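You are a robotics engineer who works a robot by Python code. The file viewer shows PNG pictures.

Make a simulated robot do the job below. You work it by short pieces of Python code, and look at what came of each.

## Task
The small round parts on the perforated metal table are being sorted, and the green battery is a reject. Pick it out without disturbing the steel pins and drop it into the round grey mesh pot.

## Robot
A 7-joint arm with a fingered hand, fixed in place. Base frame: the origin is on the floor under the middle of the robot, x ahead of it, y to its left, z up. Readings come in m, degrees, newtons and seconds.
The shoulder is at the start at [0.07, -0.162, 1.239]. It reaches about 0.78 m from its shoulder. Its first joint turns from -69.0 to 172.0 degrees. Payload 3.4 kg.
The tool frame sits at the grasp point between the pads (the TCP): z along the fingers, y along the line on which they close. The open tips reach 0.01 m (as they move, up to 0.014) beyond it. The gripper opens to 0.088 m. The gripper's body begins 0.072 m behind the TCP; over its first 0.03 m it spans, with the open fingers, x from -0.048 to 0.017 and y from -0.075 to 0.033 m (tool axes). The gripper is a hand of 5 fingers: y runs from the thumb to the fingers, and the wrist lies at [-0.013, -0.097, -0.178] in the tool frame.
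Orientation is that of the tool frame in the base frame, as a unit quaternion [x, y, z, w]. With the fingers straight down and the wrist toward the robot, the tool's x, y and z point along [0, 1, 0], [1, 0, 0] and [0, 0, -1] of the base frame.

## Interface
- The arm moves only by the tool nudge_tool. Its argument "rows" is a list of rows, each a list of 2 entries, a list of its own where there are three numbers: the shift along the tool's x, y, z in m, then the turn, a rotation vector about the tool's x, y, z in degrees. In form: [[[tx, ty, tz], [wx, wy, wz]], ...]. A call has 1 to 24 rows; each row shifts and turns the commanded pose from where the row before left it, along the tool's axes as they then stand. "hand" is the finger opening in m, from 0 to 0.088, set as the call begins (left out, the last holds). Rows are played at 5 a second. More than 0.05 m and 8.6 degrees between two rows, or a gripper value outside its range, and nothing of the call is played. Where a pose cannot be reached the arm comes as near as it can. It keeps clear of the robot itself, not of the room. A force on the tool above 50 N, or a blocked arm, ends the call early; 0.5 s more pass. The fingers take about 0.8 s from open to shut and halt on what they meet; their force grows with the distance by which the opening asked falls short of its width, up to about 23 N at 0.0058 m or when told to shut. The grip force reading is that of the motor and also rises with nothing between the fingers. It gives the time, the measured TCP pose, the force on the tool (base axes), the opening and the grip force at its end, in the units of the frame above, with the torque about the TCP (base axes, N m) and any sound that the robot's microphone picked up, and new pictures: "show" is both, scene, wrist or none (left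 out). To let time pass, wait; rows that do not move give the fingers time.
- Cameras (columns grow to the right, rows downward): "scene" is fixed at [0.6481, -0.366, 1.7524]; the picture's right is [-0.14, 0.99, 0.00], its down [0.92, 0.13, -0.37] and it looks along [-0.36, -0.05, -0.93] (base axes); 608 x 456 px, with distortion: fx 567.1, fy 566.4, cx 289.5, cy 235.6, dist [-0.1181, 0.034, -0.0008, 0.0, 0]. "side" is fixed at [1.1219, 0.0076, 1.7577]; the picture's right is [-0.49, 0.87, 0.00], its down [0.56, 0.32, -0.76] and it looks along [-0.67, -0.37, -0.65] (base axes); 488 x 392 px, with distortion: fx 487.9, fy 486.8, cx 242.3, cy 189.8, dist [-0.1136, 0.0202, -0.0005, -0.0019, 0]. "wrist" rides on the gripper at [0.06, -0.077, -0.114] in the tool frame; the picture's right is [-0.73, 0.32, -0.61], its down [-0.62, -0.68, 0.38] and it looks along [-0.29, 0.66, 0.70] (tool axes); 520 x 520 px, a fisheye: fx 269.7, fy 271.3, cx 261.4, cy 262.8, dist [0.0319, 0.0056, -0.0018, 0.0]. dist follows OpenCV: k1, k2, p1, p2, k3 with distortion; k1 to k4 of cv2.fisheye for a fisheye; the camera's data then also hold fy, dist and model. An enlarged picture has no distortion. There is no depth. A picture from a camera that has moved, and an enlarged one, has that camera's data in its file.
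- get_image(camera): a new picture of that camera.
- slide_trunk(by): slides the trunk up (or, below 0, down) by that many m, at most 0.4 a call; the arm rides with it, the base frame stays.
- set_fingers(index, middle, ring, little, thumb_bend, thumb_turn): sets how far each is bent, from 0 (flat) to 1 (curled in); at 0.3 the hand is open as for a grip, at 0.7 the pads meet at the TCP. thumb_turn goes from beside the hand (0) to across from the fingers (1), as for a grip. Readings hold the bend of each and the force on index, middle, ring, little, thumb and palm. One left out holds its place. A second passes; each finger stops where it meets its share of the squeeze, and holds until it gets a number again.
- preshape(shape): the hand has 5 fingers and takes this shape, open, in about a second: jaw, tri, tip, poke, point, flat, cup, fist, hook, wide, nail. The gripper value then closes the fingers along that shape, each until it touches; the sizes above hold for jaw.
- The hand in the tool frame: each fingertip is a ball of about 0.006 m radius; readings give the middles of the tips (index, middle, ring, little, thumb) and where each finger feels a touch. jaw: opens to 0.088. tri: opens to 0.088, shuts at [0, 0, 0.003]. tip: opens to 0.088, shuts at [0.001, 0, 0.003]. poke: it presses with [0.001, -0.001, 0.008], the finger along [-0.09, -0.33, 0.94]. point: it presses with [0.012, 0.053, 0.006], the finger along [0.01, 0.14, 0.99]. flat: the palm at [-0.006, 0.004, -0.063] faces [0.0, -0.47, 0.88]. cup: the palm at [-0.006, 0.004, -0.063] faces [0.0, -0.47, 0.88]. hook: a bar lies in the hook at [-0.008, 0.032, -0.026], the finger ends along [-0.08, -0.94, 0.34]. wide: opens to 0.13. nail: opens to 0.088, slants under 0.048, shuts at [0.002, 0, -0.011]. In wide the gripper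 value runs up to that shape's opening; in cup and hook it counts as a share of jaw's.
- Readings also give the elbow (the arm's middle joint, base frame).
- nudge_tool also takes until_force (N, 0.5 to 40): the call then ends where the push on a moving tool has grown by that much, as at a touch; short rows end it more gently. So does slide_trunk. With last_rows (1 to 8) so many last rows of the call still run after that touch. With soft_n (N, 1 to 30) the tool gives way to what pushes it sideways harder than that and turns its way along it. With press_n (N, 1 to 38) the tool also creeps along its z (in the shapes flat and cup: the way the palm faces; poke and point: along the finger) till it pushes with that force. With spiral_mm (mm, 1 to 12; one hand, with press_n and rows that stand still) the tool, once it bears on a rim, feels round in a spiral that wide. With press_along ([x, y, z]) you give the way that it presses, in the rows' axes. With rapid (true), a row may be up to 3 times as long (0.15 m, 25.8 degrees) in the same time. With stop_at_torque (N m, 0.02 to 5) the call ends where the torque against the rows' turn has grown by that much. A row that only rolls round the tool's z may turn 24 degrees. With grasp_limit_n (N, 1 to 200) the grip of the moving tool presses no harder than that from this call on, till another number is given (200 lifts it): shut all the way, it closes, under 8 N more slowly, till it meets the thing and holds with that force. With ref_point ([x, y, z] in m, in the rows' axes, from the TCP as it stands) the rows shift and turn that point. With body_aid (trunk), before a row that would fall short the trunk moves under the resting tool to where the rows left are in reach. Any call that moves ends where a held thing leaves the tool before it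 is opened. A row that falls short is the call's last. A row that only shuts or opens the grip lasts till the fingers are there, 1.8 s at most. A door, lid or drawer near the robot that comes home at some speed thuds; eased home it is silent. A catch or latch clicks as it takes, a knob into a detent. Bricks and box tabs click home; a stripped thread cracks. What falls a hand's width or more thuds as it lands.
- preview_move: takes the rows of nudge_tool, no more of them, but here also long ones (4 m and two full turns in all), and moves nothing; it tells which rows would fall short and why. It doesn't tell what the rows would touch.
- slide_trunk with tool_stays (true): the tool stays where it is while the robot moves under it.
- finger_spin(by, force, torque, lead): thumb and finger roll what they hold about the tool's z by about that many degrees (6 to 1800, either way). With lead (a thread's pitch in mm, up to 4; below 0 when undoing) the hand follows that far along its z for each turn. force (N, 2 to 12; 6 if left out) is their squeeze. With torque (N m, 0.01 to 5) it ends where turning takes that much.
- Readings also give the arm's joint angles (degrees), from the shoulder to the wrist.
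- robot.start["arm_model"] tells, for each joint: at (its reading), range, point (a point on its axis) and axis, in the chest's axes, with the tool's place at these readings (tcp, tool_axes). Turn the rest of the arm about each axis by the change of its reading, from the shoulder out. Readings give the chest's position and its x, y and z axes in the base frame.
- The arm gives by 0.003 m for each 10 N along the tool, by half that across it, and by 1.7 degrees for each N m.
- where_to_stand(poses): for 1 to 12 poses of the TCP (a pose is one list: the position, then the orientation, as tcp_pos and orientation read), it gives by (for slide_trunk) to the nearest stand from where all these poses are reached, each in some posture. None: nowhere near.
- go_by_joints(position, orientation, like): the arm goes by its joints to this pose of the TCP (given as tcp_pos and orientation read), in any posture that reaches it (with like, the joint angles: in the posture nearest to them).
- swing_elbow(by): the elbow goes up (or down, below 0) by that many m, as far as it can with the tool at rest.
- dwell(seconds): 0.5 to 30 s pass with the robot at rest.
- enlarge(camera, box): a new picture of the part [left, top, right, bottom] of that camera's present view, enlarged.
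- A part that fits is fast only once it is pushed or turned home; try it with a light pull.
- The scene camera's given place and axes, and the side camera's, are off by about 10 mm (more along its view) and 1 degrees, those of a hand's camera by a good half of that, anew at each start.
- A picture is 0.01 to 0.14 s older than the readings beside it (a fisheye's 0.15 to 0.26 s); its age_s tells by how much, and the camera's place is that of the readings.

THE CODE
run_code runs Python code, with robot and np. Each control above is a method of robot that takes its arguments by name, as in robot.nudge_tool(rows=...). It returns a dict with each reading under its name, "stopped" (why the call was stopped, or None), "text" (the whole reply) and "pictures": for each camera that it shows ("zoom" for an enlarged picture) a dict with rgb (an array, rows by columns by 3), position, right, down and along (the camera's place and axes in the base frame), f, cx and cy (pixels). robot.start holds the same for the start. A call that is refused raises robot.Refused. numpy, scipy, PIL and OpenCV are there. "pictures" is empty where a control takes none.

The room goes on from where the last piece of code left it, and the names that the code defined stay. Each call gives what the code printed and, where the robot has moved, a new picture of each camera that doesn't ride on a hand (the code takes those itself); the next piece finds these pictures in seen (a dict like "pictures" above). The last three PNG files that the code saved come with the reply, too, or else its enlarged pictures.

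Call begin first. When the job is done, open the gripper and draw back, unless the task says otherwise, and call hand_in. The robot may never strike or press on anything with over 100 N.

Request:
begin()

```text
The code runs in /workdir/runs/start0.
clock: 0.0
tcp_pos: [0.2638, -0.3717, 1.1898]
orientation: [0.706, 0.708, 0.001, 0.0]
ft_force: [0.0, 0.2, 0.1]
wrist_torque: [0.0, -0.04, 0.02]
opening: 0.0877
grasp_force: 0.1
shape: jaw
bend: [0.3, 0.3, 0.3, 0.3, 0.3, 0.97]
finger forces: [0.1, 0.0, 0.0, 0.1, 0.1, 0.0]
fingertips: [[0.0052, 0.0484, 0.0025], [-0.0094, 0.0501, 0.0032], [-0.023, 0.0506, -0.0003], [-0.0362, 0.0478, -0.0158], [0.0003, -0.0499, 0.001]]
joint angles: [67.2, 129.6, -47.6, 135.3, 108.8, -60.1, 14.4]
elbow: [-0.0907, -0.4144, 1.3248]
trunk travel left (down, up): [-0.725, 0.215]
chest position: [-0.0007, -0.0026, 1.239]
chest axes: [[1.0, 0.0002, 0.0007], [-0.0002, 1.0, 0.0023], [-0.0007, -0.0023, 1.0]]
at 0 s; pictures: scene, side
```

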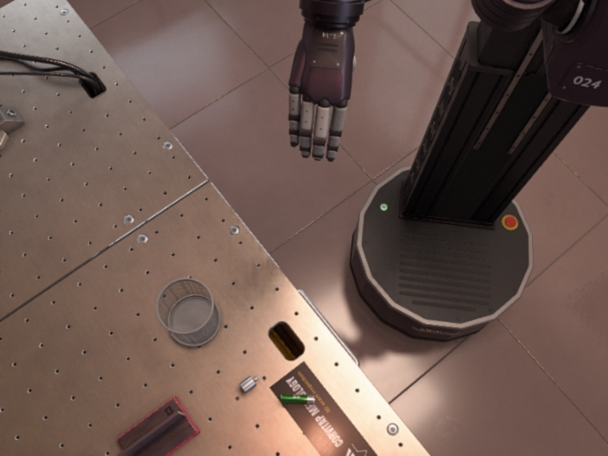

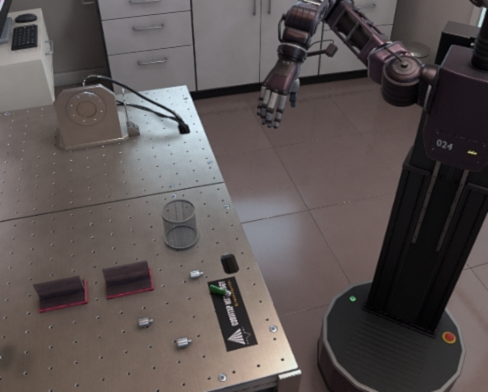

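```python
from PIL import Image
print(robot.start.keys())
print(robot.start['arm_model'])
for k,v in robot.start['pictures'].items():
    print(k,{a:b for a,b in v.items() if a!='rgb'})
z1=robot.enlarge(camera='scene',box=[225,340,345,450])
z2=robot.enlarge(camera='side',box=[170,245,270,335])
z3=robot.enlarge(camera='side',box=[110,180,290,380])
for z in (z1,z2,z3):
    print({a:b for a,b in z['pictures']['zoom'].items() if a!='rgb'}, z['pictures']['zoom']['rgb'].shape)
```

```text
dict_keys(['stopped', 'text', 'clock', 'tcp_pos', 'orientation', 'ft_force', 'wrist_torque', 'opening', 'grasp_force', 'shape', 'bend', 'finger forces', 'fingertips', 'joint angles', 'elbow', 'trunk travel left (down, up)', 'chest position', 'chest axes', 'pictures', 'arm_model'])
{'at': [67.24, 129.6, -47.56, 135.26, 108.83, -60.14, 14.37], 'range': [[-66.0, 170.0], [-23.0, 147.0], [-147.0, 147.0], [2.0, 144.0], [-164.0, 164.0], [-81.0, 81.0], [-172.0, 172.0]], 'point': [[0.0709, -0.0923, 0.0002], [0.0709, -0.1588, 0.0003], [0.0165, -0.2302, 0.0234], [-0.0882, -0.4101, 0.0887], [-0.003, -0.417, 0.1107], [0.1693, -0.3786, 0.1297], [0.2023, -0.3787, 0.0858]], 'axis': [[0.0, -1.0, 0.0023], [-0.3876, -0.0021, -0.9218], [-0.5876, -0.7699, 0.2488], [-0.1933, 0.4322, 0.8808], [0.9704, 0.2164, 0.1068], [0.1991, -0.9681, 0.1523], [0.6014, -0.002, -0.7989]], 'slides': [False, False, False, False, False, False, False], 'tcp': [0.266, -0.3664, -0.0482], 'tool_axes': [[-0.0008, 1.0, -0.0031], [1.0, 0.0008, -0.0005], [-0.0005, -0.0031, -1.0]]}
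scene {'position': array([ 0.6481, -0.366 ,  1.7524]), 'right': array([-0.1364,  0.9907,  0.    ]), 'down': array([ 0.9219,  0.1269, -0.366 ]), 'along': array([-0.3626, -0.0499, -0.9306]), 'f': 567.1, 'cx': 289.5, 'cy': 235.6, 'fy': 566.4, 'dist': array([-0.1181,  0.034 , -0.0008,  0.    ,  0.    ]), 'model': 'radial', 'age_s': 0.109}
wrist {'position': array([ 0.186 , -0.3123,  1.3033]), 'right': array([ 0.3222, -0.728 ,  0.6051]), 'down': array([-0.681 , -0.6223, -0.386 ]), 'along': array([ 0.6576, -0.2877, -0.6963]), 'f': 269.7, 'cx': 261.4, 'cy': 262.8, 'fy': 271.3, 'dist': array([ 0.0319,  0.0056, -0.0018,  0.    ]), 'model': 'fisheye', 'age_s': 0.215}
side {'position': array([1.1219, 0.0076, 1.7577]), 'right': array([-0.4904,  0.8715,  0.    ]), 'down': array([ 0.5622,  0.3163, -0.7641]), 'along': array([-0.6659, -0.3747, -0.6451]), 'f': 487.9, 'cx': 242.3, 'cy': 189.8, 'fy': 486.8, 'dist': array([-0.1136,  0.0202, -0.0005, -0.0019,  0.    ]), 'model': 'radial', 'age_s': 0.097}
{'position': array([ 0.6481, -0.366 ,  1.7524]), 'right': array([-0.1364,  0.9907,  0.    ]), 'down': array([ 0.9219,  0.1269, -0.366 ]), 'along': array([-0.3626, -0.0499, -0.9306]), 'f': 2262.6, 'cx': 322.1, 'cy': -419.2, 'age_s': 0.109} (454, 608, 3)
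{'position': array([1.1219, 0.0076, 1.7577]), 'right': array([-0.4904,  0.8715,  0.    ]), 'down': array([ 0.5622,  0.3163, -0.7641]), 'along': array([-0.6659, -0.3747, -0.6451]), 'f': 2077.5, 'cx': 339.7, 'cy': -236.0, 'age_s': 0.097} (392, 488, 3)
{'position': array([1.1219, 0.0076, 1.7577]), 'right': array([-0.4904,  0.8715,  0.    ]), 'down': array([ 0.5622,  0.3163, -0.7641]), 'along': array([-0.6659, -0.3747, -0.6451]), 'f': 930.1, 'cx': 326.5, 'cy': 18.7, 'age_s': 0.097} (392, 488, 3)
at 0 s; pictures: 002_zoom.png, 003_zoom.png, 004_zoom.png
```

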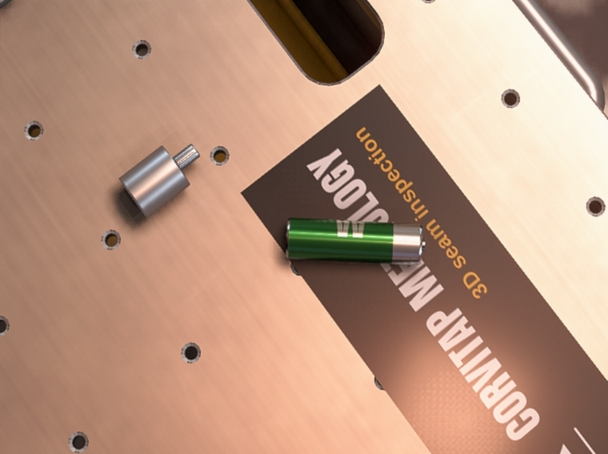

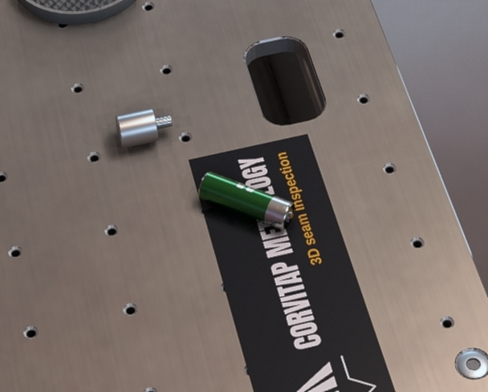

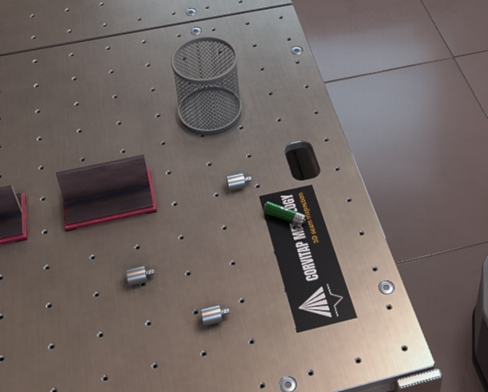

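```python
import cv2
from scipy.spatial.transform import Rotation as R
def ray(p,u,v):
    if 'dist' in p and p.get('model')=='fisheye':
        K=np.array([[p['f'],0,p['cx']],[0,p['fy'],p['cy']],[0,0,1]])
        x,y=cv2.fisheye.undistortPoints(np.array([[[u,v]]],float),K,np.array(p['dist'],float))[0,0]
    elif 'dist' in p:
        K=np.array([[p['f'],0,p['cx']],[0,p['fy'],p['cy']],[0,0,1]])
        x,y=cv2.undistortPoints(np.array([[[u,v]]],float),K,np.array(p['dist'],float))[0,0]
    else:
        x=(u-p['cx'])/p['f'];y=(v-p['cy'])/p.get('fy',p['f'])
    d=np.array(p['along'])+x*np.array(p['right'])+y*np.array(p['down'])
    return np.array(p['position']),d/np.linalg.norm(d)
def tri(rs):
    A=np.zeros((3,3));b=np.zeros(3)
    for o,d in rs:
        M=np.eye(3)-np.outer(d,d);A+=M;b+=M@o
    x=np.linalg.solve(A,b)
    return x,[float(np.linalg.norm((np.eye(3)-np.outer(d,d))@(x-o))) for o,d in rs]
def onz(r,z):
    o,d=r;return o+d*(z-o[2])/d[2]
def proj(p,X):
    d=np.array(X)-p['position']
    c=np.array([d@p['right'],d@p['down'],d@p['along']])
    if 'dist' in p:
        K=np.array([[p['f'],0,p['cx']],[0,p['fy'],p['cy']],[0,0,1]])
        if p.get('model')=='fisheye':
            return cv2.fisheye.projectPoints(c.reshape(1,1,3),np.zeros(3),np.zeros(3),K,np.array(p['dist'],float))[0].ravel()
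        return cv2.projectPoints(c.reshape(1,1,3),np.zeros(3),np.zeros(3),K,np.array(p['dist'],float))[0].ravel()
    return np.array([p['cx']+p['f']*c[0]/c[2],p['cy']+p['f']*c[1]/c[2]])
np.set_printoptions(precision=4,suppress=True)
Z1,Z2,Z3=[z['pictures']['zoom'] for z in (z1,z2,z3)]
for n,a,b in [('stick1',(380,85),(307,134)),('stick2',(241,192),(189,160)),('hole',(219,155),(186,137)),('hole2',(511,98),(364,99)),('hole3',(191,352),(111,231)),('bat-',(288,240),(203,184)),('bat+',(424,244),(289,213)),('pin',(154,181),(137,128))]:
    print(n,*tri([ray(Z1,*a),ray(Z2,*b)]))
S=robot.start['pictures']
print('pot top',tri([ray(S['scene'],185,305),ray(Z3,204,59)]))
print('pot bot',tri([ray(S['scene'],193,321),ray(Z3,210,110)]))
Image.fromarray(S['wrist']['rgb']).save('w.png')
z4=robot.enlarge(camera='scene',box=[140,260,240,360])
z5=robot.enlarge(camera='side',box=[145,185,215,260])
```

```text
stick1 [ 0.5104 -0.3602  0.8985] [0.003402588308777085, 0.0034025883087770957]
stick2 [ 0.5557 -0.4055  0.8985] [0.003630350448155656, 0.003630350448155532]
hole [ 0.5436 -0.4154  0.8985] [0.0038324743524207373, 0.0038324743524206094]
hole2 [ 0.5206 -0.3174  0.962 ] [0.0004952770329752545, 0.0004952770329751078]
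hole3 [ 0.6133 -0.4152  0.8988] [0.0033189918356261276, 0.0033189918356260613]
bat- [ 0.5713 -0.3861  0.9078] [0.0032140717967443794, 0.0032140717967442515]
bat+ [ 0.5662 -0.3377  0.9091] [0.0029471767113701908, 0.002947176711370271]
pin [ 0.557  -0.4368  0.9073] [0.0038318203649410133, 0.003831820364940791]
pot top (array([ 0.4714, -0.5333,  0.9907]), [0.003483884478382261, 0.0034838844783824617])
pot bot (array([ 0.4733, -0.5341,  0.9033]), [0.005408837609687186, 0.005408837609687474])
at 0 s; pictures: w.png
```

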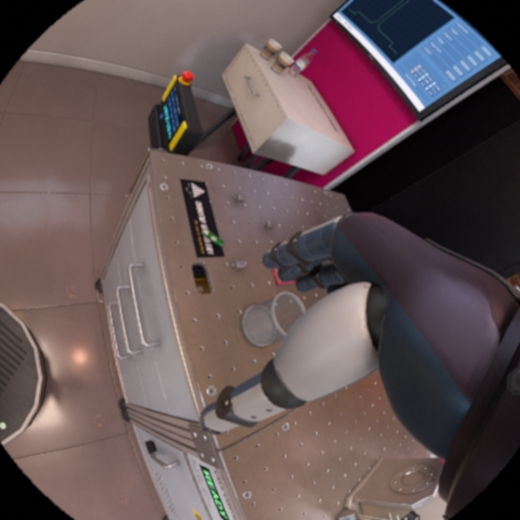

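```python
st={'r':robot.start}
def cur():
    r=st['r'];return np.array(r['tcp_pos']),R.from_quat(r['orientation'])
cmd={'p':cur()[0],'R':cur()[1]}
def show(r):
    for k in ('stopped','clock','tcp_pos','orientation','ft_force','wrist_torque','opening','grasp_force','finger forces','fingertips','joint angles','elbow'):
        print(' ',k,r.get(k))
def rows_to(p,Rt,step=0.03,ang=6,p0=None,R0=None):
    if p0 is None: p0,R0=cur()
    p=np.array(p,float)
    rv=(R0.inv()*Rt).as_rotvec()
    n=int(max(1,np.ceil(np.linalg.norm(p-p0)/step),np.ceil(np.degrees(np.linalg.norm(rv))/ang)))
    rows=[];Rc=R0
    for i in range(n):
        rows.append([Rc.inv().apply((p-p0)/n).tolist(),np.degrees(rv/n).tolist()])
        Rc=Rc*R.from_rotvec(rv/n)
    return rows
def go(p,Rt,step=0.03,ang=6,**kw):
    rows=rows_to(p,Rt,step,ang)
    r=robot.nudge_tool(rows=rows,**kw);st['r']=r;return r
R0=R.from_matrix(np.array([[0,1,0],[1,0,0],[0,0,-1]]).T)
def Rz(a): return R.from_euler('z',a,degrees=True)*R0
print(robot.preview_move(rows=rows_to([0.569,-0.362,1.05],Rz(6)))['text'])
r=robot.preshape(shape='nail');st['r']=r;show(r)
r=go([0.569,-0.362,1.06],Rz(6),hand=0.03,show='wrist');print(r['text'])
Image.fromarray(r['pictures']['wrist']['rgb']).save('w.png')
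W1=r['pictures']['wrist']
```

```text
every row is in reach
fingertips at the last pose, as now bent (base frame): [[0.618, -0.352, 1.047], [0.621, -0.365, 1.046], [0.622, -0.379, 1.049], [0.621, -0.392, 1.065], [0.52, -0.367, 1.048]]
  stopped None
  clock 0.9
  tcp_pos [0.2636, -0.372, 1.1897]
  orientation [0.707, 0.707, 0.001, 0.0]
  ft_force [0.3, -0.4, 0.4]
  wrist_torque [0.05, 0.02, 0.04]
  opening 0.0879
  grasp_force 0.0
  finger forces [0.1, 0.0, 0.0, 0.0, 0.0, 0.0]
  fingertips [[0.0009, 0.0493, 0.002], [-0.0066, -0.003, -0.0352], [-0.0215, -0.0073, -0.0422], [-0.0307, -0.0073, -0.0469], [0.0003, -0.0499, 0.001]]
  joint angles [67.3, 129.7, -47.7, 135.2, 108.9, -60.1, 14.3]
  elbow [-0.0899, -0.4109, 1.3241]
clock: 4.5
tcp_pos: [0.5705, -0.361, 1.0598]
orientation: [0.67, 0.743, -0.001, -0.002]
ft_force: [0.1, 0.2, -0.1]
wrist_torque: [-0.04, 0.02, 0.03]
opening: 0.0304
grasp_force: 0.0
shape: nail
bend: [0.67, 0.93, 0.95, 0.96, 0.48, 1.0]
finger forces: [0.0, 0.0, 0.0, 0.0, 0.1, 0.1]
fingertips: [[0.0009, 0.0199, -0.0116], [-0.0087, -0.0035, -0.0401], [-0.0215, -0.006, -0.046], [-0.03, -0.0066, -0.0511], [0.0018, -0.0212, -0.0125]]
joint angles: [57.8, 60.0, -41.2, 84.7, 66.1, -71.6, 9.2]
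elbow: [0.2266, -0.4202, 1.1665]
joints allow a turn about the tool's z of: [100.0, -50.0]
trunk travel left (down, up): [-0.725, 0.215]
chest position: [0.0, -0.0031, 1.2407]
chest axes: [[1.0, 0.0, -0.0007], [0.0, 1.0, 0.0023], [0.0007, -0.0023, 1.0]]
at 5 s; pictures: scene, side, w.png
```

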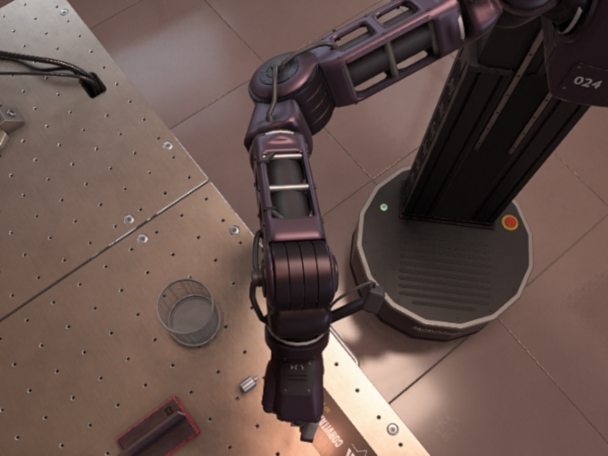

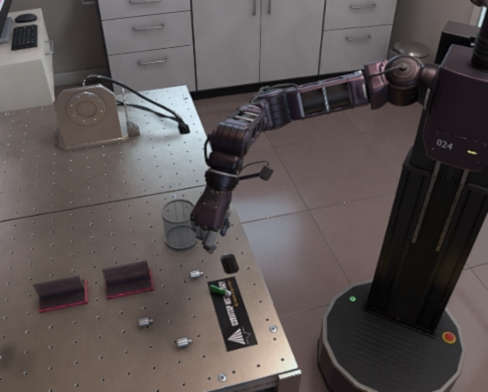

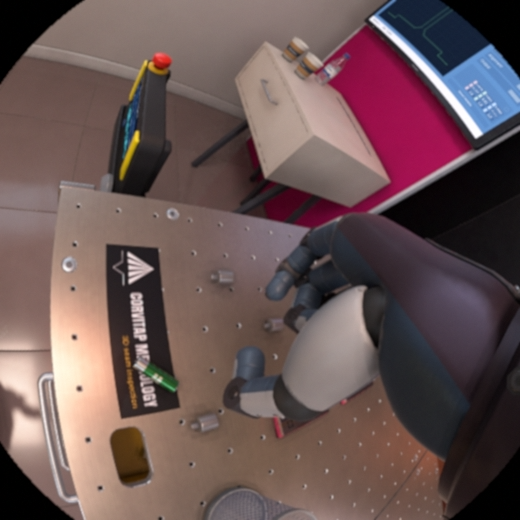

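```python
za=robot.enlarge(camera='wrist',box=[100,320,230,450])['pictures']['zoom']
r=go([0.569,-0.362,0.975],Rz(6),show='wrist');show(r)
r=robot.dwell(seconds=0.5);st['r']=r
W2=robot.get_image(camera='wrist')['pictures']['wrist']
c=proj(W2,[0.569,-0.362,0.908]);print(c)
zb=robot.enlarge(camera='wrist',box=[int(c[0]-90),int(c[1]-90),int(c[0]+90),int(c[1]+90)])['pictures']['zoom']
Image.fromarray(za['rgb']).save('a.png');Image.fromarray(zb['rgb']).save('b.png');Image.fromarray(W2['rgb']).save('w.png')
for z in (za,zb): print({a:b for a,b in z.items() if a!='rgb'})
```

```text
stopped None
  clock 5.7
  tcp_pos [0.5683, -0.3621, 0.9735]
  orientation [0.669, 0.744, -0.001, 0.003]
  ft_force [1.1, -0.2, 1.0]
  wrist_torque [0.0, 0.01, 0.02]
  opening 0.0304
  grasp_force 0.0
  finger forces [0.1, 0.1, 0.0, 0.0, 0.0, 0.1]
  fingertips [[0.0009, 0.0199, -0.0116], [-0.0087, -0.0035, -0.0401], [-0.0215, -0.006, -0.046], [-0.03, -0.0066, -0.0511], [0.0018, -0.0212, -0.0125]]
  joint angles [47.0, 59.1, -42.3, 82.7, 62.6, -59.1, 8.8]
  elbow [0.2133, -0.4165, 1.1374]
[206.3501 333.1969]
{'position': array([ 0.4871, -0.3099,  1.1732]), 'right': array([ 0.3999, -0.6898,  0.6035]), 'down': array([-0.6158, -0.6898, -0.3806]), 'along': array([ 0.6788, -0.2195, -0.7007]), 'f': 726.6, 'cx': 595.9, 'cy': -156.0, 'age_s': 0.211}
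{'position': array([ 0.4845, -0.3109,  1.0864]), 'right': array([ 0.3944, -0.6859,  0.6116]), 'down': array([-0.6122, -0.6924, -0.3819]), 'along': array([ 0.6854, -0.2238, -0.693 ]), 'f': 637.7, 'cx': 427.6, 'cy': 51.0, 'age_s': 0.235}
at 6 s; pictures: scene, side, a.png, b.png, w.png
```

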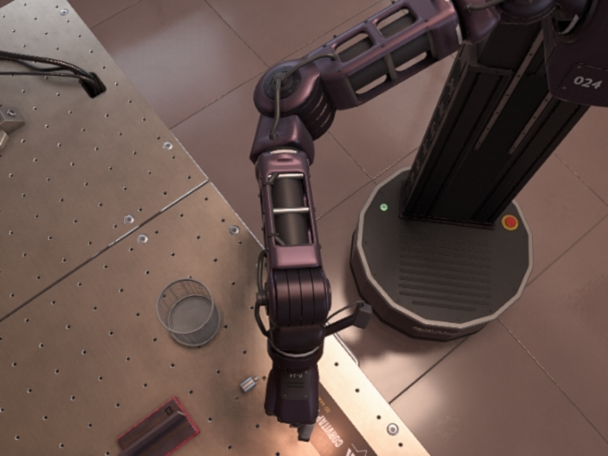

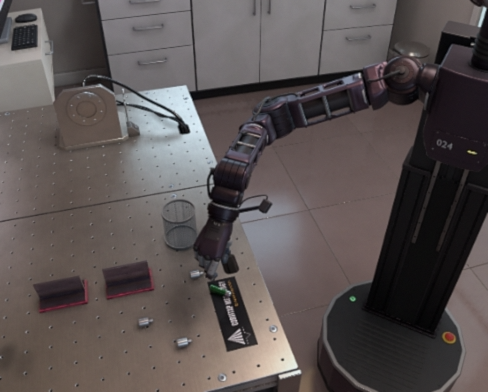

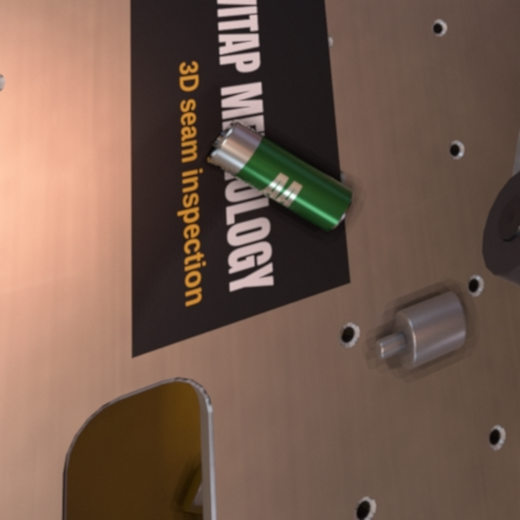

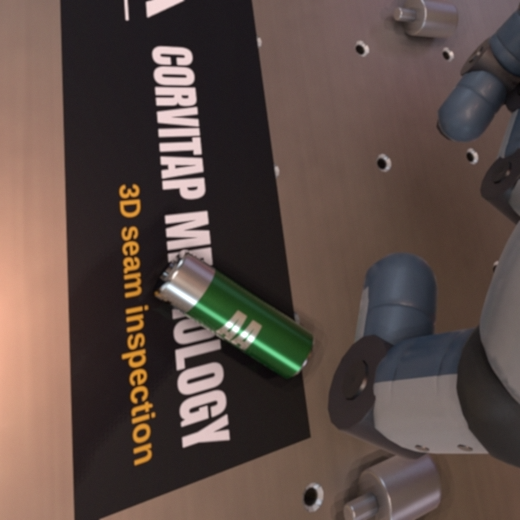

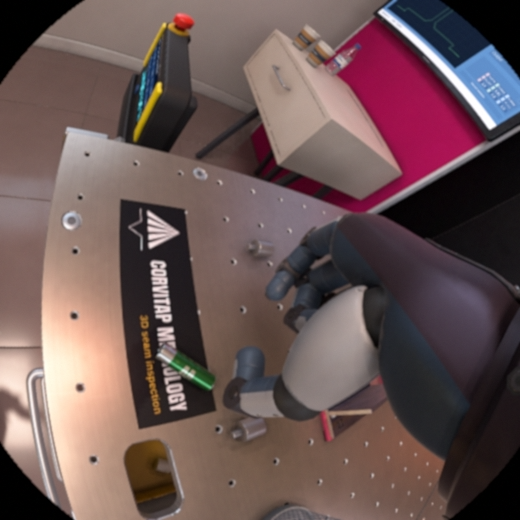

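```python
for n,a,b,s1,s2 in [('stick2',(350,283),(310,437),(241,192),(189,160)),('hole',(349,335),(313,497),(219,155),(186,137)),('holeA',(457,150),(384,162),(191,352),(111,231)),('holeB',(440,28),(362,48),(78,441),(130,310)),('bat-',(340,211),(301,358),(288,240),(203,184)),('bat+',(222,141),(172,273),(424,244),(289,213))]:
    print(n,*tri([ray(za,*a),ray(zb,*b)]),'|',*tri([ray(za,*a),ray(zb,*b),ray(Z1,*s1),ray(Z2,*s2)]))
    for z in (0.89,0.90,0.907): print('    ',z,onz(ray(za,*a),z),onz(ray(zb,*b),z))
p,Rc=cur()
tips=p+Rc.apply(np.array(st['r']['fingertips']))
print([proj(zb,t) for t in tips[[0,4]]],[proj(W2,t) for t in tips[[0,4]]])
zc=robot.enlarge(camera='wrist',box=[200,250,340,420])['pictures']['zoom']
im=zc['rgb'].copy()
for t in tips[[0,4]]:
    q=proj(zc,t);d=np.linalg.norm(t-zc['position']);cv2.circle(im,tuple(int(x) for x in q),int(zc['f']*0.006/d),(255,0,0),1)
Image.fromarray(im).save('a.png')
zd=robot.enlarge(camera='side',box=[180,240,260,305])['pictures']['zoom']
im=zd['rgb'].copy()
for t in tips[[0,4]]:
    q=proj(zd,t);d=np.linalg.norm(t-zd['position']);cv2.circle(im,tuple(int(x) for x in q),int(zd['f']*0.006/d),(255,0,0),1)
Image.fromarray(im).save('b.png')
ze=robot.enlarge(camera='scene',box=[250,375,350,455])['pictures']['zoom']
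im=ze['rgb'].copy()
for t in tips[[0,4]]:
    q=proj(ze,t);d=np.linalg.norm(t-ze['position']);cv2.circle(im,tuple(int(x) for x in q),int(ze['f']*0.006/d),(255,0,0),1)
Image.fromarray(im).save('c.png')
```

```text
stick2 [ 0.5315 -0.4127  0.8827] [0.0006345285771065582, 0.000634528577106535] | [ 0.5398 -0.4149  0.8715] [0.007407849292266969, 0.005938457502823037, 0.016062076460575354, 0.0034783487781988136]
     0.89 [ 0.5299 -0.4104  0.89  ] [ 0.5304 -0.4087  0.89  ]
     0.9 [ 0.5284 -0.4069  0.9   ] [ 0.528  -0.4037  0.9   ]
     0.907 [ 0.5273 -0.4044  0.907 ] [ 0.5264 -0.4002  0.907 ]
hole [ 0.5193 -0.4221  0.8835] [0.0006310786548110086, 0.0006310786548109447] | [ 0.5272 -0.4247  0.8724] [0.007567526076544828, 0.00626274286168326, 0.01616726447088359, 0.0029863077029042575]
     0.89 [ 0.518  -0.4198  0.89  ] [ 0.5187 -0.4182  0.89  ]
     0.9 [ 0.5169 -0.4159  0.9   ] [ 0.517  -0.4128  0.9   ]
     0.907 [ 0.5161 -0.4132  0.907 ] [ 0.5157 -0.4089  0.907 ]
holeA [ 0.5414 -0.3559  1.0107] [0.015837936226512004, 0.01583793622651183] | [ 0.6077 -0.4098  0.8892] [0.022978157346552744, 0.028623452979070804, 0.01121828143877167, 0.006614584302559348]
     0.89 [ 0.5866 -0.4196  0.89  ] [ 0.6198 -0.3838  0.89  ]
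     0.9 [ 0.5831 -0.4157  0.9   ] [ 0.6129 -0.3801  0.9   ]
     0.907 [ 0.5806 -0.413   0.907 ] [ 0.6081 -0.3775  0.907 ]
holeB [ 0.5641 -0.3417  1.0007] [0.013787456660483297, 0.013787456660483293] | [ 0.643  -0.3948  0.8826] [0.017882755216852002, 0.04623449964030819, 0.059592822822342184, 0.011360805648560462]
     0.89 [ 0.6207 -0.3851  0.89  ] [ 0.6532 -0.35    0.89  ]
     0.9 [ 0.616  -0.3825  0.9   ] [ 0.6446 -0.348   0.9   ]
     0.907 [ 0.6127 -0.3806  0.907 ] [ 0.6386 -0.3466  0.907 ]
bat- [ 0.5442 -0.3915  0.8954] [9.327960785716647e-05, 9.327960785734725e-05] | [ 0.5549 -0.3954  0.8779] [0.007217249655154649, 0.006174618780640755, 0.01668512932590553, 0.0044247310965050595]
     0.89 [ 0.5452 -0.3932  0.89  ] [ 0.546  -0.3937  0.89  ]
     0.9 [ 0.5432 -0.3902  0.9   ] [ 0.5428 -0.3895  0.9   ]
     0.907 [ 0.5417 -0.3882  0.907 ] [ 0.5406 -0.3866  0.907 ]
bat+ [ 0.5388 -0.3439  0.9011] [0.00016958456719719006, 0.00016958456719714406] | [ 0.55   -0.3452  0.8786] [0.007182657170644736, 0.0051899420030168935, 0.01622341907256495, 0.005113642384633738]
     0.89 [ 0.5408 -0.3455  0.89  ] [ 0.5421 -0.3457  0.89  ]
     0.9 [ 0.5389 -0.3442  0.9   ] [ 0.5392 -0.344   0.9   ]
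     0.907 [ 0.5376 -0.3433  0.907 ] [ 0.5371 -0.3427  0.907 ]
[array([478.7374,  87.2923]), array([421.5062, 235.2173])] [array([282.9647, 278.1953]), array([258.8847, 339.2886])]
at 6 s; pictures: a.png, b.png, c.png
```

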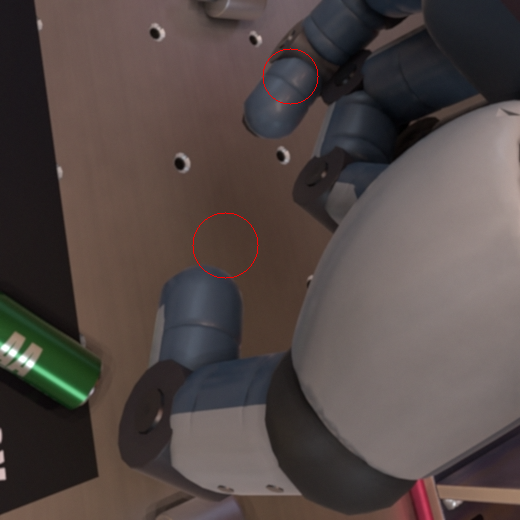

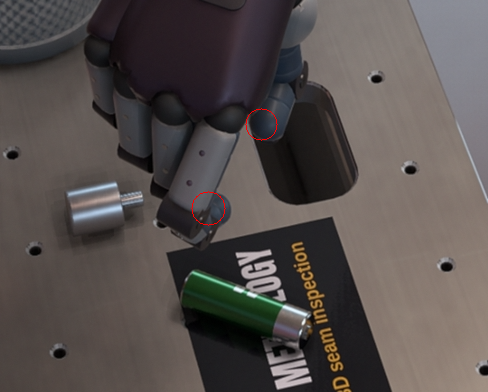

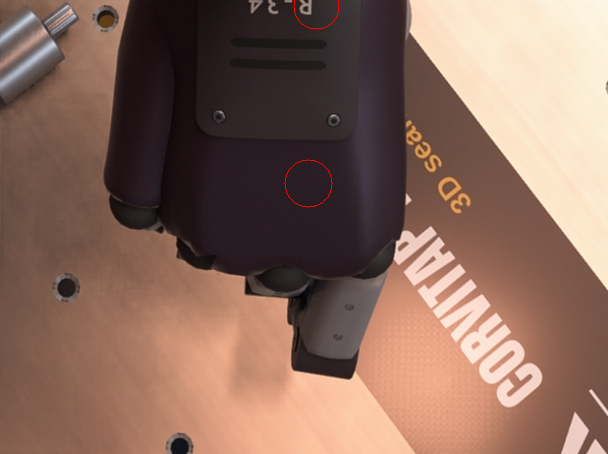

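```python
views=[]
def grab(X=[0.55,-0.37,0.89],h=105):
    r=robot.dwell(seconds=0.6);st['r']=r
    W=robot.get_image(camera='wrist')['pictures']['wrist']
    c=proj(W,X)
    l=int(np.clip(c[0]-h,0,520-2*h));t=int(np.clip(c[1]-h,0,520-2*h))
    z=robot.enlarge(camera='wrist',box=[l,t,l+2*h,t+2*h])['pictures']['zoom']
    p,Rc=cur()
    views.append(dict(W=W,z=z,p=p,R=Rc,r=r))
    return views[-1]
grab()
poses=[([0.56,-0.36,1.04],Rz(6)),([0.56,-0.34,1.04],Rz(40)),([0.57,-0.42,1.06],Rz(6)),([0.57,-0.36,1.05],Rz(-35)),([0.56,-0.33,1.05],Rz(-65)),([0.50,-0.33,1.04],Rz(-10))]
for p,Rt in poses:
    pv=robot.preview_move(rows=rows_to(p,Rt))['text']
    print(pv.split('\n')[0])
    if not pv.startswith('every row'): continue
    r=go(p,Rt);print(r['stopped'],r['tcp_pos'],r['joint angles'],r['elbow'])
    grab()
ims=[v['z']['rgb'] for v in views]
while len(ims)<8: ims.append(np.zeros_like(ims[0]))
Image.fromarray(np.vstack([np.hstack(ims[:4]),np.hstack(ims[4:8])])).save('a.png')
```

```text
every row is in reach
None [0.5599, -0.3604, 1.0401] [52.9, 61.8, -39.9, 87.7, 65.7, -68.5, 10.6] [0.2118, -0.4241, 1.1592]
every row is in reach
None [0.5615, -0.3386, 1.0411] [61.7, 58.7, -47.0, 73.7, 90.8, -71.5, -33.8] [0.2394, -0.4137, 1.1721]
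every row is in reach
None [0.569, -0.4193, 1.0606] [62.9, 63.9, -47.1, 74.1, 74.9, -66.8, -2.5] [0.2172, -0.4292, 1.1851]
every row is in reach
None [0.5705, -0.361, 1.0501] [73.5, 59.8, -68.5, 91.6, 48.1, -81.3, 65.6] [0.2451, -0.4146, 1.1961]
every row is in reach
None [0.5598, -0.3293, 1.05] [109.3, 47.1, -123.9, 89.9, 67.3, -81.6, 110.6] [0.2906, -0.3723, 1.3068]
every row is in reach
None [0.5001, -0.3313, 1.0411] [115.2, 73.5, -123.5, 111.8, 61.2, -55.6, 58.5] [0.1766, -0.451, 1.2702]
at 21 s; pictures: scene, side
```

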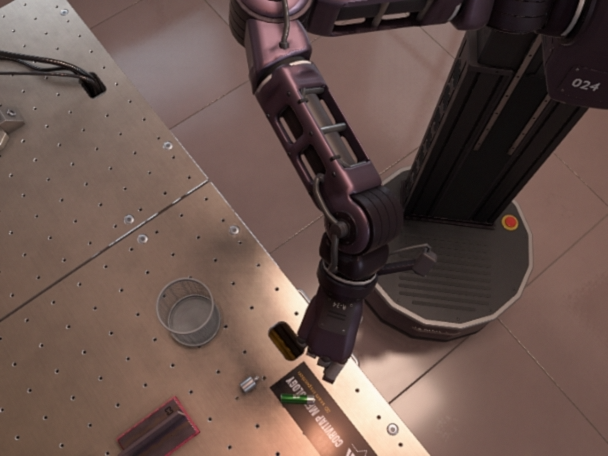

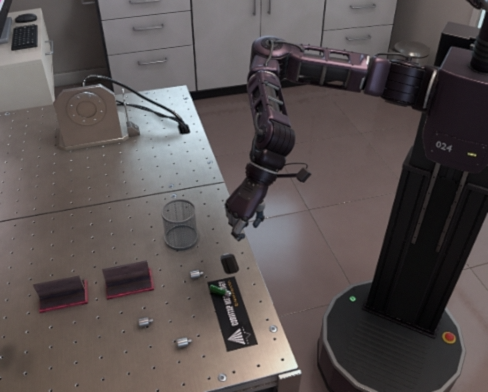

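```python
import os;print(os.listdir('.'))
def projN(p,X):
    d=X-p['position']
    c=np.stack([d@p['right'],d@p['down'],d@p['along']],-1)
    return np.stack([p['cx']+p['f']*c[...,0]/c[...,2],p['cy']+p['f']*c[...,1]/c[...,2]],-1)
def top(p,z=0.883,x0=0.42,y0=-0.52,n=640,res=0.0005):
    xs=x0+res*np.arange(n);ys=y0+res*np.arange(n)
    X,Y=np.meshgrid(xs,ys,indexing='ij')
    uv=projN(p,np.stack([X,Y,np.full_like(X,z)],-1)).astype(np.float32)
    return cv2.remap(p['rgb'],uv[...,0],uv[...,1],cv2.INTER_LINEAR)
ims=[top(v['z']) for v in views]+[top(za)]
Image.fromarray(np.vstack([np.hstack(ims[:2]),np.hstack(ims[2:4])])).save('t1.png')
Image.fromarray(np.vstack([np.hstack(ims[4:6]),np.hstack(ims[6:8])])).save('t2.png')
```

```text
['now.json', '.link', '.new', 'a.png', '.mark', 'c.png', 'w.png', '.shown', 'printed.txt', 'pics', 'b.png']
at 21 s; pictures: t1.png, t2.png
```

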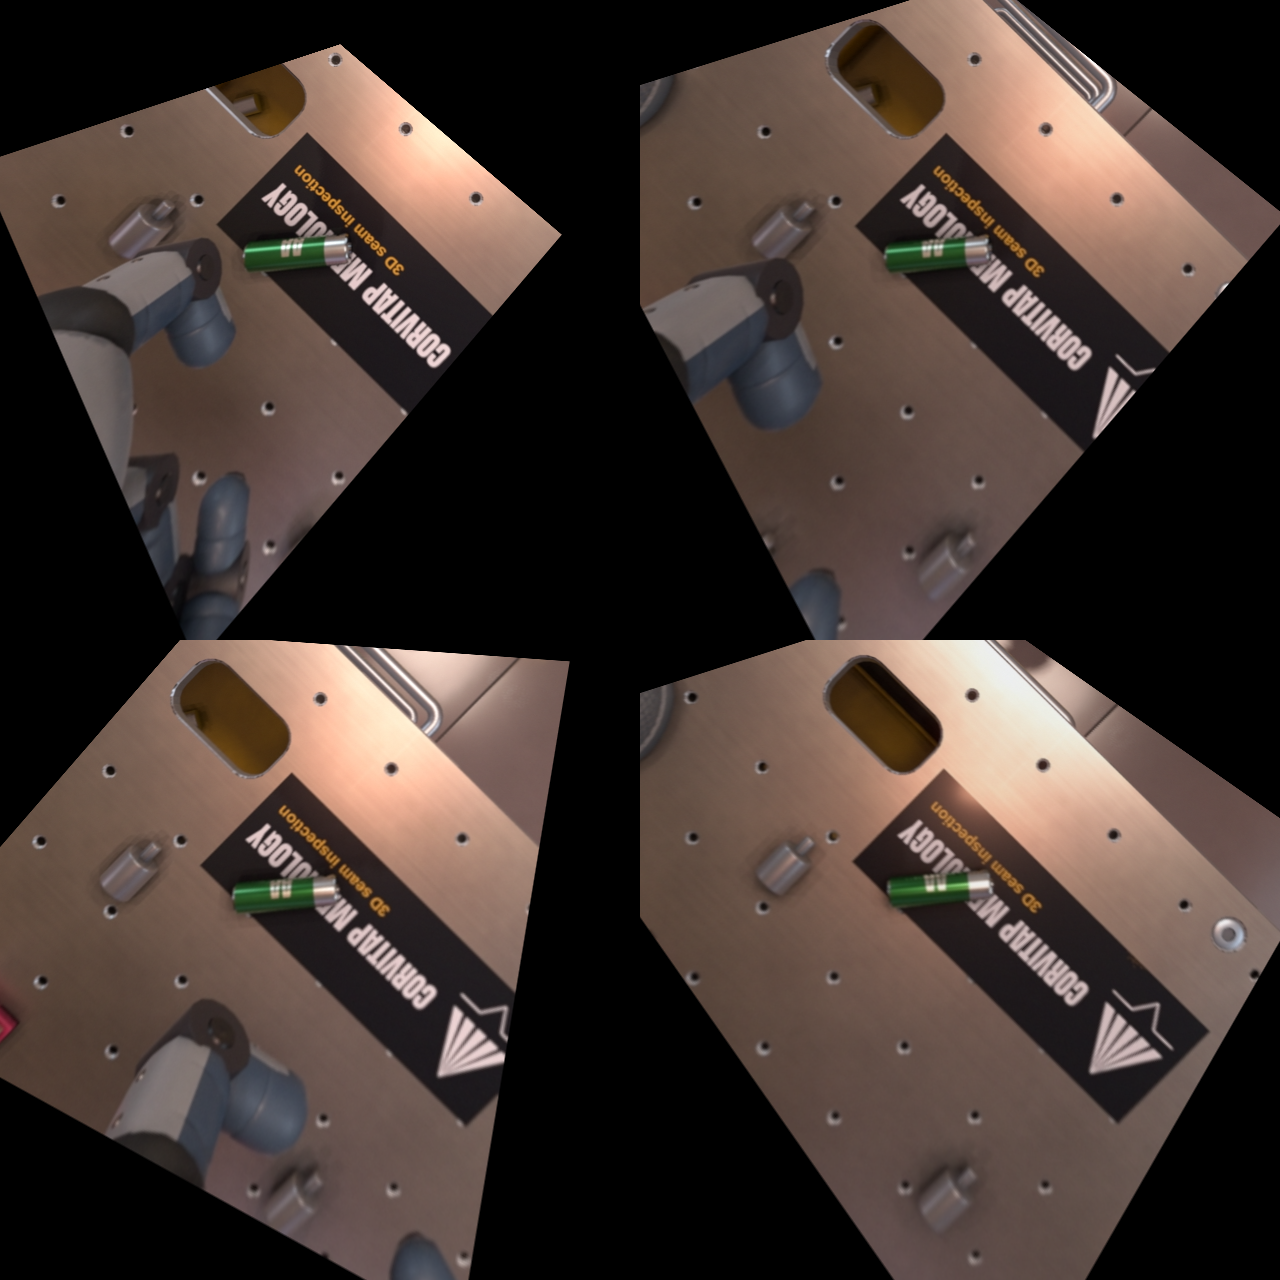

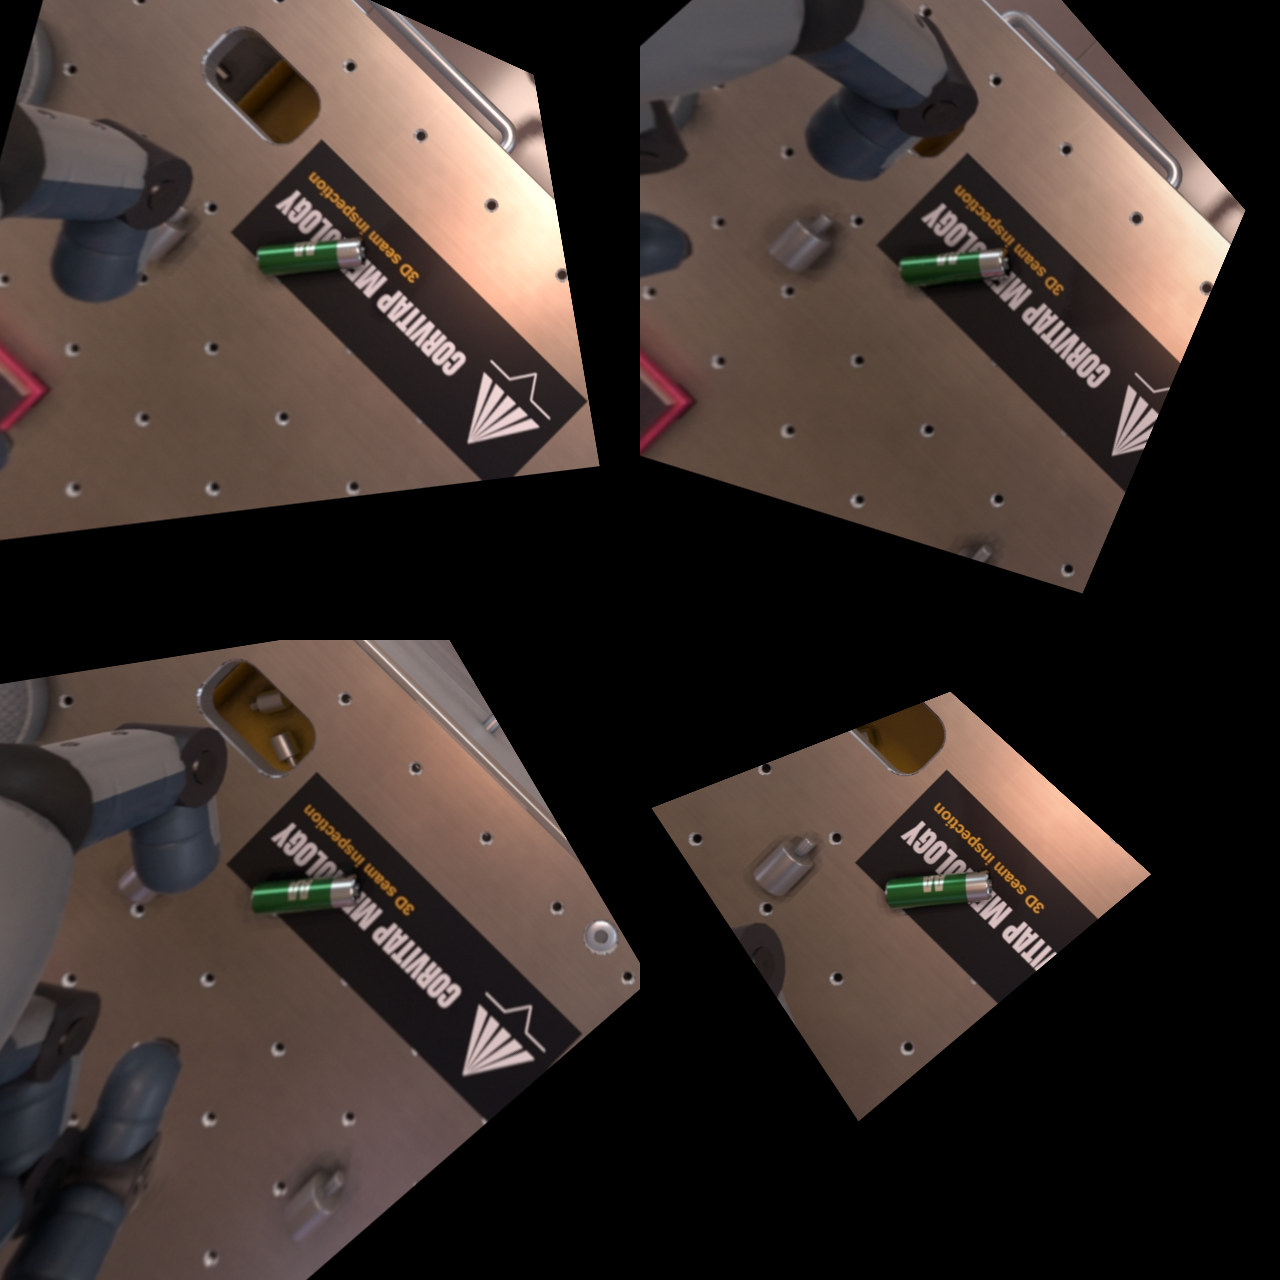

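```python
from scipy.optimize import least_squares
obs={0:dict(A=(307,133),B=(217,224),h=[(197,200),(127,131),(59,200),(335,60),(405,129),(476,198),(268,408),(338,478),(199,478),(269,547)]),
1:dict(A=(306,133),B=(215,226),h=[(195,201),(125,131),(55,202),(334,59),(406,129),(477,199),(548,269),(196,342),(267,412),(338,482),(197,483),(269,552)]),
2:dict(A=(291,133),B=(201,225),D=(467,486),h=[(180,200),(110,130),(40,201),(320,59),(391,128),(462,198),(111,271),(41,341),(182,341),(112,411),(323,480),(393,549),(253,550)]),
3:dict(A=(304,129),B=(212,221),C=(569,390),D=(478,483),h=[(192,196),(122,126),(52,197),(332,54),(403,125),(474,194),(544,264),(122,268),(193,336),(264,407),(335,477),(405,547)]),
4:dict(A=(321,140),B=(231,232),C=(587,401),h=[(211,208),(350,66),(421,135),(491,205),(212,348),(282,418),(142,419),(72,349),(353,487),(213,488)]),
5:dict(A=(327,153),B=(237,244),h=[(218,220),(147,152),(78,221),(356,80),(426,149),(496,218),(148,291),(218,360),(287,430),(357,499),(148,431)]),
6:dict(A=(317,133),B=(227,224),C=(581,393),h=[(345,58),(416,128),(486,198),(557,268),(208,339),(278,408),(348,478),(209,478),(138,270)])}
def t2w(c): return np.array([0.42+0.0005*c[1],-0.52+0.0005*c[0],0.883])
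data=[]
for i,o in obs.items():
    v=views[i];z=v['z']
    Bp=np.array(o['B'])+[-20,-24]
    for k,val in o.items():
        for c in (val if k=='h' else [val]):
            if k=='h':
                d=np.array(c)-Bp;key=(int(round((d[0]+d[1])/140)),int(round((d[1]-d[0])/140)))
            else: key=k
            d=t2w(c)-z['position'];d/=np.linalg.norm(d)
            data.append((i,key,v['R'].inv().apply(z['position']-v['p']),v['R'].inv().apply(d)))
# fingertip observations (tool frame)
v0=views[0]
ft=[]
for px,t in (((272,110),[0.0009,0.0199,-0.0116]),((203,300),[0.0018,-0.0212,-0.0125])):
    o,d=ray(zc,*px);ft.append((v0['R'].inv().apply(o-v0['p']),v0['R'].inv().apply(d),np.array(t)))
def pt(x,key):
    if isinstance(key,str):
        j=11+2*'ABCD'.index(key);return np.array([x[j],x[j+1],x[6]])
    a=x[9];s=x[10]
    e1=np.array([np.cos(a),np.sin(a)]);e2=np.array([np.sin(a),-np.cos(a)])
    q=x[7:9]+s*(key[0]*e1+key[1]*e2);return np.array([q[0],q[1],x[6]])
def res(x,wf):
    out=[];dR=R.from_rotvec(x[3:6])
    for i,key,o,d in data:
        v=views[i];e=x[19+6*i:25+6*i]
        Rv=R.from_rotvec(e[3:])*v['R']
        O=v['p']+e[:3]+Rv.apply(o+x[:3]);D=Rv.apply(dR.apply(d))
        out+=list((onz((O,D),x[6])-pt(x,key))[:2]/0.0006)
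    for o,d,t in ft:
        D=dR.apply(d);w=t-o-x[:3];out+=list(wf*(w-D*(w@D))/0.0015)
    out+=list(x[:3]/0.007)+list(x[3:6]/0.012)
    e=x[19:].reshape(-1,6);out+=list((e[:,:3]/0.0007).ravel())+list((e[:,3:]/0.003).ravel())
    return np.array(out)
x0=np.r_[np.zeros(6),0.883,0.52,-0.42,np.pi/4,0.05,0.486,-0.366,0.532,-0.41,0.615,-0.235,0.66,-0.28,np.zeros(42)]
for wf in (0,1):
    s=least_squares(res,x0,args=(wf,));x=s.x
    cov=np.linalg.inv(s.jac.T@s.jac)
    print(wf,'rms',np.sqrt(np.mean(s.fun**2)),'\n',x[:19],'\n',np.sqrt(np.diag(cov))[:19]);print(res(x,1)[2*len(data):2*len(data)+6]*1.5)
xc=x.copy()
print(xc[19:].reshape(-1,6))
def fix(z,p,Rt):
    dR=Rt*R.from_rotvec(xc[3:6])*Rt.inv()
    q=dict(z);q['position']=z['position']+Rt.apply(xc[:3])
    for k in ('right','down','along'): q[k]=dR.apply(z[k])
    return q
ims=[top(fix(v['z'],v['p'],v['R']),z=xc[6]+0.0072,x0=0.50,y0=-0.42,n=400,res=0.00025) for v in views]
ims.append(np.mean(ims,0).astype(np.uint8))
Image.fromarray(np.vstack([np.hstack(ims[:4]),np.hstack(ims[4:8])])).save('t1.png')
```

```text
0 rms 0.35373546632746056 
 [-0.0005  0.0104  0.0006 -0.0026 -0.0052  0.0116  0.8782  0.53   -0.4255
  0.7805  0.0505  0.4964 -0.3687  0.5426 -0.4154  0.6304 -0.2355  0.6772
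 -0.2818] 
 [0.0011 0.0011 0.007  0.0021 0.0026 0.0073 0.0072 0.0009 0.0009 0.0074
 0.0004 0.0009 0.0009 0.0008 0.0009 0.0012 0.0012 0.0012 0.0012]
[0.7785 0.5107 0.0127 0.9899 0.5235 0.335 ]
1 rms 0.35737288032519093 
 [-0.0002  0.0106  0.001  -0.0024 -0.0057  0.0118  0.878   0.5301 -0.4253
  0.7803  0.0505  0.4966 -0.3685  0.5427 -0.4152  0.6305 -0.2354  0.6773
 -0.2817] 
 [0.0011 0.001  0.0018 0.0021 0.0025 0.0073 0.0022 0.0009 0.0009 0.0073
 0.0004 0.0008 0.0008 0.0008 0.0008 0.0012 0.0012 0.0012 0.0012]
[ 0.4143  0.4666 -0.1602  0.6136  0.394   0.1764]
[[-0.0004 -0.0002  0.0002 -0.0011  0.0012  0.0002]
 [-0.0006 -0.0001 -0.0008  0.0001  0.0026 -0.0012]
 [ 0.0004  0.0004 -0.0003  0.0013  0.0001  0.0004]
 [ 0.0005  0.0003 -0.0001  0.0014 -0.0007  0.0004]
 [ 0.0002 -0.0003 -0.0001 -0.0004 -0.0007 -0.0009]
 [ 0.0001  0.0003  0.0007 -0.0008  0.0004  0.0004]
 [-0.0003 -0.0003  0.0004 -0.0015 -0.0006 -0.0001]]
at 21 s; pictures: t1.png
```

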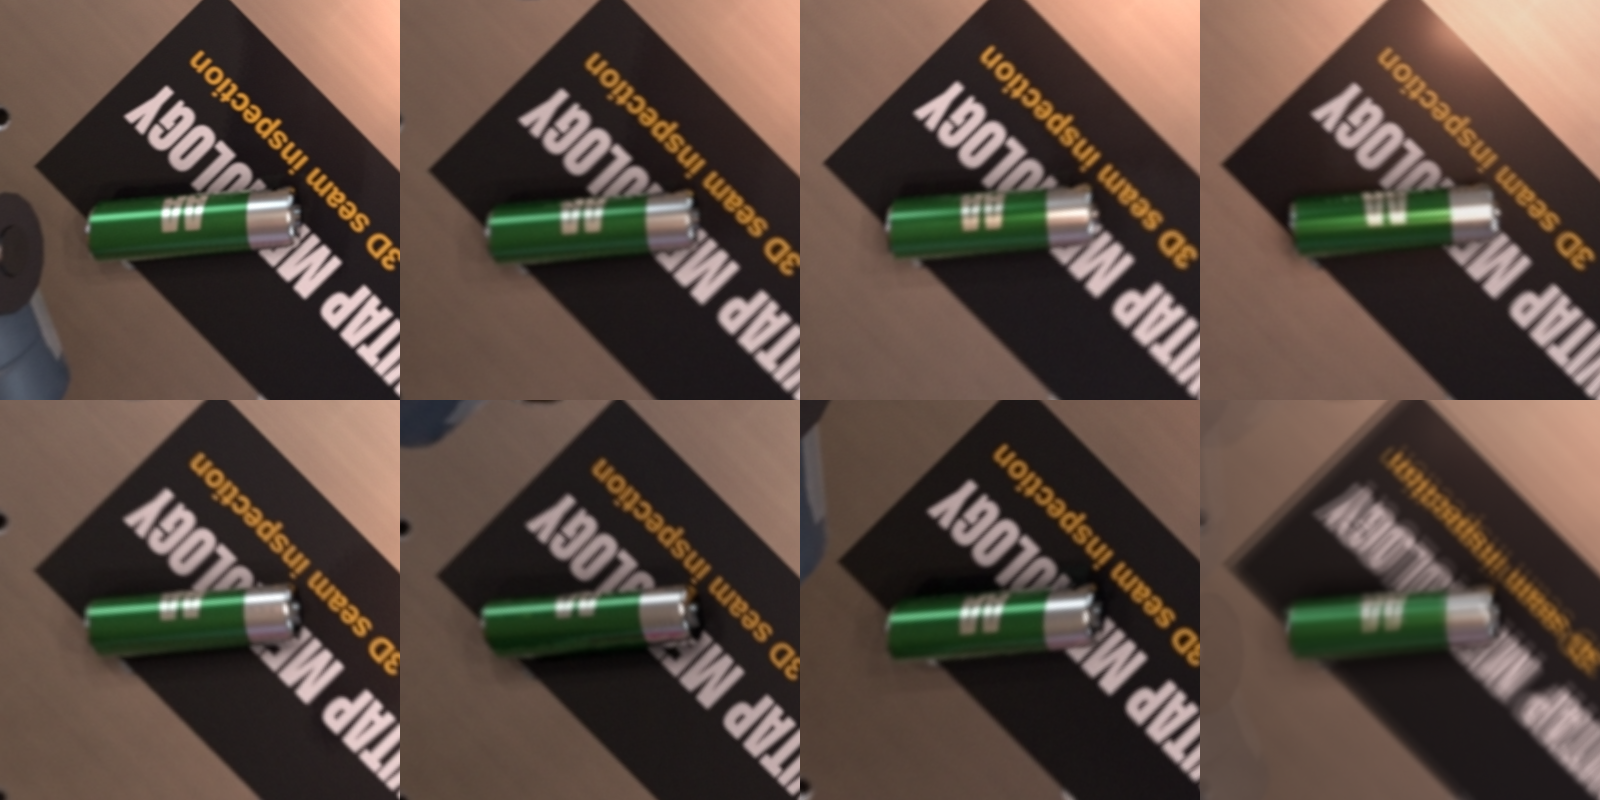

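```python
B=np.array([0.556,-0.372,0.885]);Rg=Rz(3.6)
T=B-Rg.apply([0.0013,-0.0006,0])
print(robot.preview_move(rows=rows_to([T[0],T[1],0.98],Rg))['text'])
r=go([T[0],T[1],0.98],Rg);
r=go([T[0],T[1],0.915],Rg,step=0.012);show(r)
v=grab(X=B,h=70);show(v['r'])
zf=fix(v['z'],v['p'],v['R'])
im=zf['rgb'].copy()
tips=v['p']+v['R'].apply(np.array(v['r']['fingertips']));print(tips)
for t in tips[[0,4]]:
    for tt,col in ((t,(255,0,0)),(np.array([t[0],t[1],0.884]),(255,255,0))):
        q=proj(zf,tt);d=np.linalg.norm(tt-zf['position']);cv2.circle(im,tuple(int(x) for x in q),int(zf['f']*0.006/d),col,1)
ax=Rg.apply([1,0,0])
cv2.line(im,tuple(int(x) for x in proj(zf,B-0.025*ax)),tuple(int(x) for x in proj(zf,B+0.025*ax)),(0,255,255),1)
Image.fromarray(im).save('a.png')
Image.fromarray(robot.enlarge(camera='side',box=[180,245,260,310])['pictures']['zoom']['rgb']).save('b.png')
```

```text
every row is in reach
fingertips at the last pose, as now bent (base frame): [[0.576, -0.372, 0.99], [0.553, -0.382, 1.02], [0.551, -0.395, 1.026], [0.55, -0.404, 1.032], [0.533, -0.373, 0.992]]
  stopped None
  clock 23.4
  tcp_pos [0.5573, -0.3727, 0.9143]
  orientation [0.685, 0.729, -0.003, 0.0]
  ft_force [-0.2, 0.0, -0.4]
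  wrist_torque [0.0, 0.03, 0.02]
  opening 0.0304
  grasp_force 0.1
  finger forces [0.0, 0.1, 0.0, 0.0, 0.0, 0.0]
  fingertips [[0.0009, 0.0199, -0.0116], [-0.0087, -0.0035, -0.0401], [-0.0215, -0.006, -0.046], [-0.03, -0.0066, -0.0511], [0.0018, -0.0212, -0.0125]]
  joint angles [93.2, 62.3, -124.1, 80.7, 78.7, -24.6, 26.7]
  elbow [0.2371, -0.4232, 1.2254]
  stopped None
  clock 24.0
  tcp_pos [0.5571, -0.3729, 0.9147]
  orientation [0.685, 0.729, -0.004, 0.0]
  ft_force [-0.1, -0.2, -0.3]
  wrist_torque [0.02, 0.0, -0.01]
  opening 0.0304
  grasp_force 0.1
  finger forces [0.0, 0.1, 0.1, 0.0, 0.0, 0.0]
  fingertips [[0.0009, 0.0199, -0.0116], [-0.0087, -0.0035, -0.0401], [-0.0215, -0.006, -0.046], [-0.03, -0.0066, -0.0511], [0.0018, -0.0212, -0.0125]]
  joint angles [93.2, 62.3, -124.1, 80.8, 78.6, -24.6, 26.8]
  elbow [0.2371, -0.4232, 1.2254]
[[ 0.577  -0.3707  0.9262]
 [ 0.5544 -0.3816  0.9549]
 [ 0.5527 -0.3945  0.9609]
 [ 0.5527 -0.403   0.966 ]
 [ 0.5359 -0.3723  0.9273]]
at 24 s; pictures: scene, side, a.png, b.png
```

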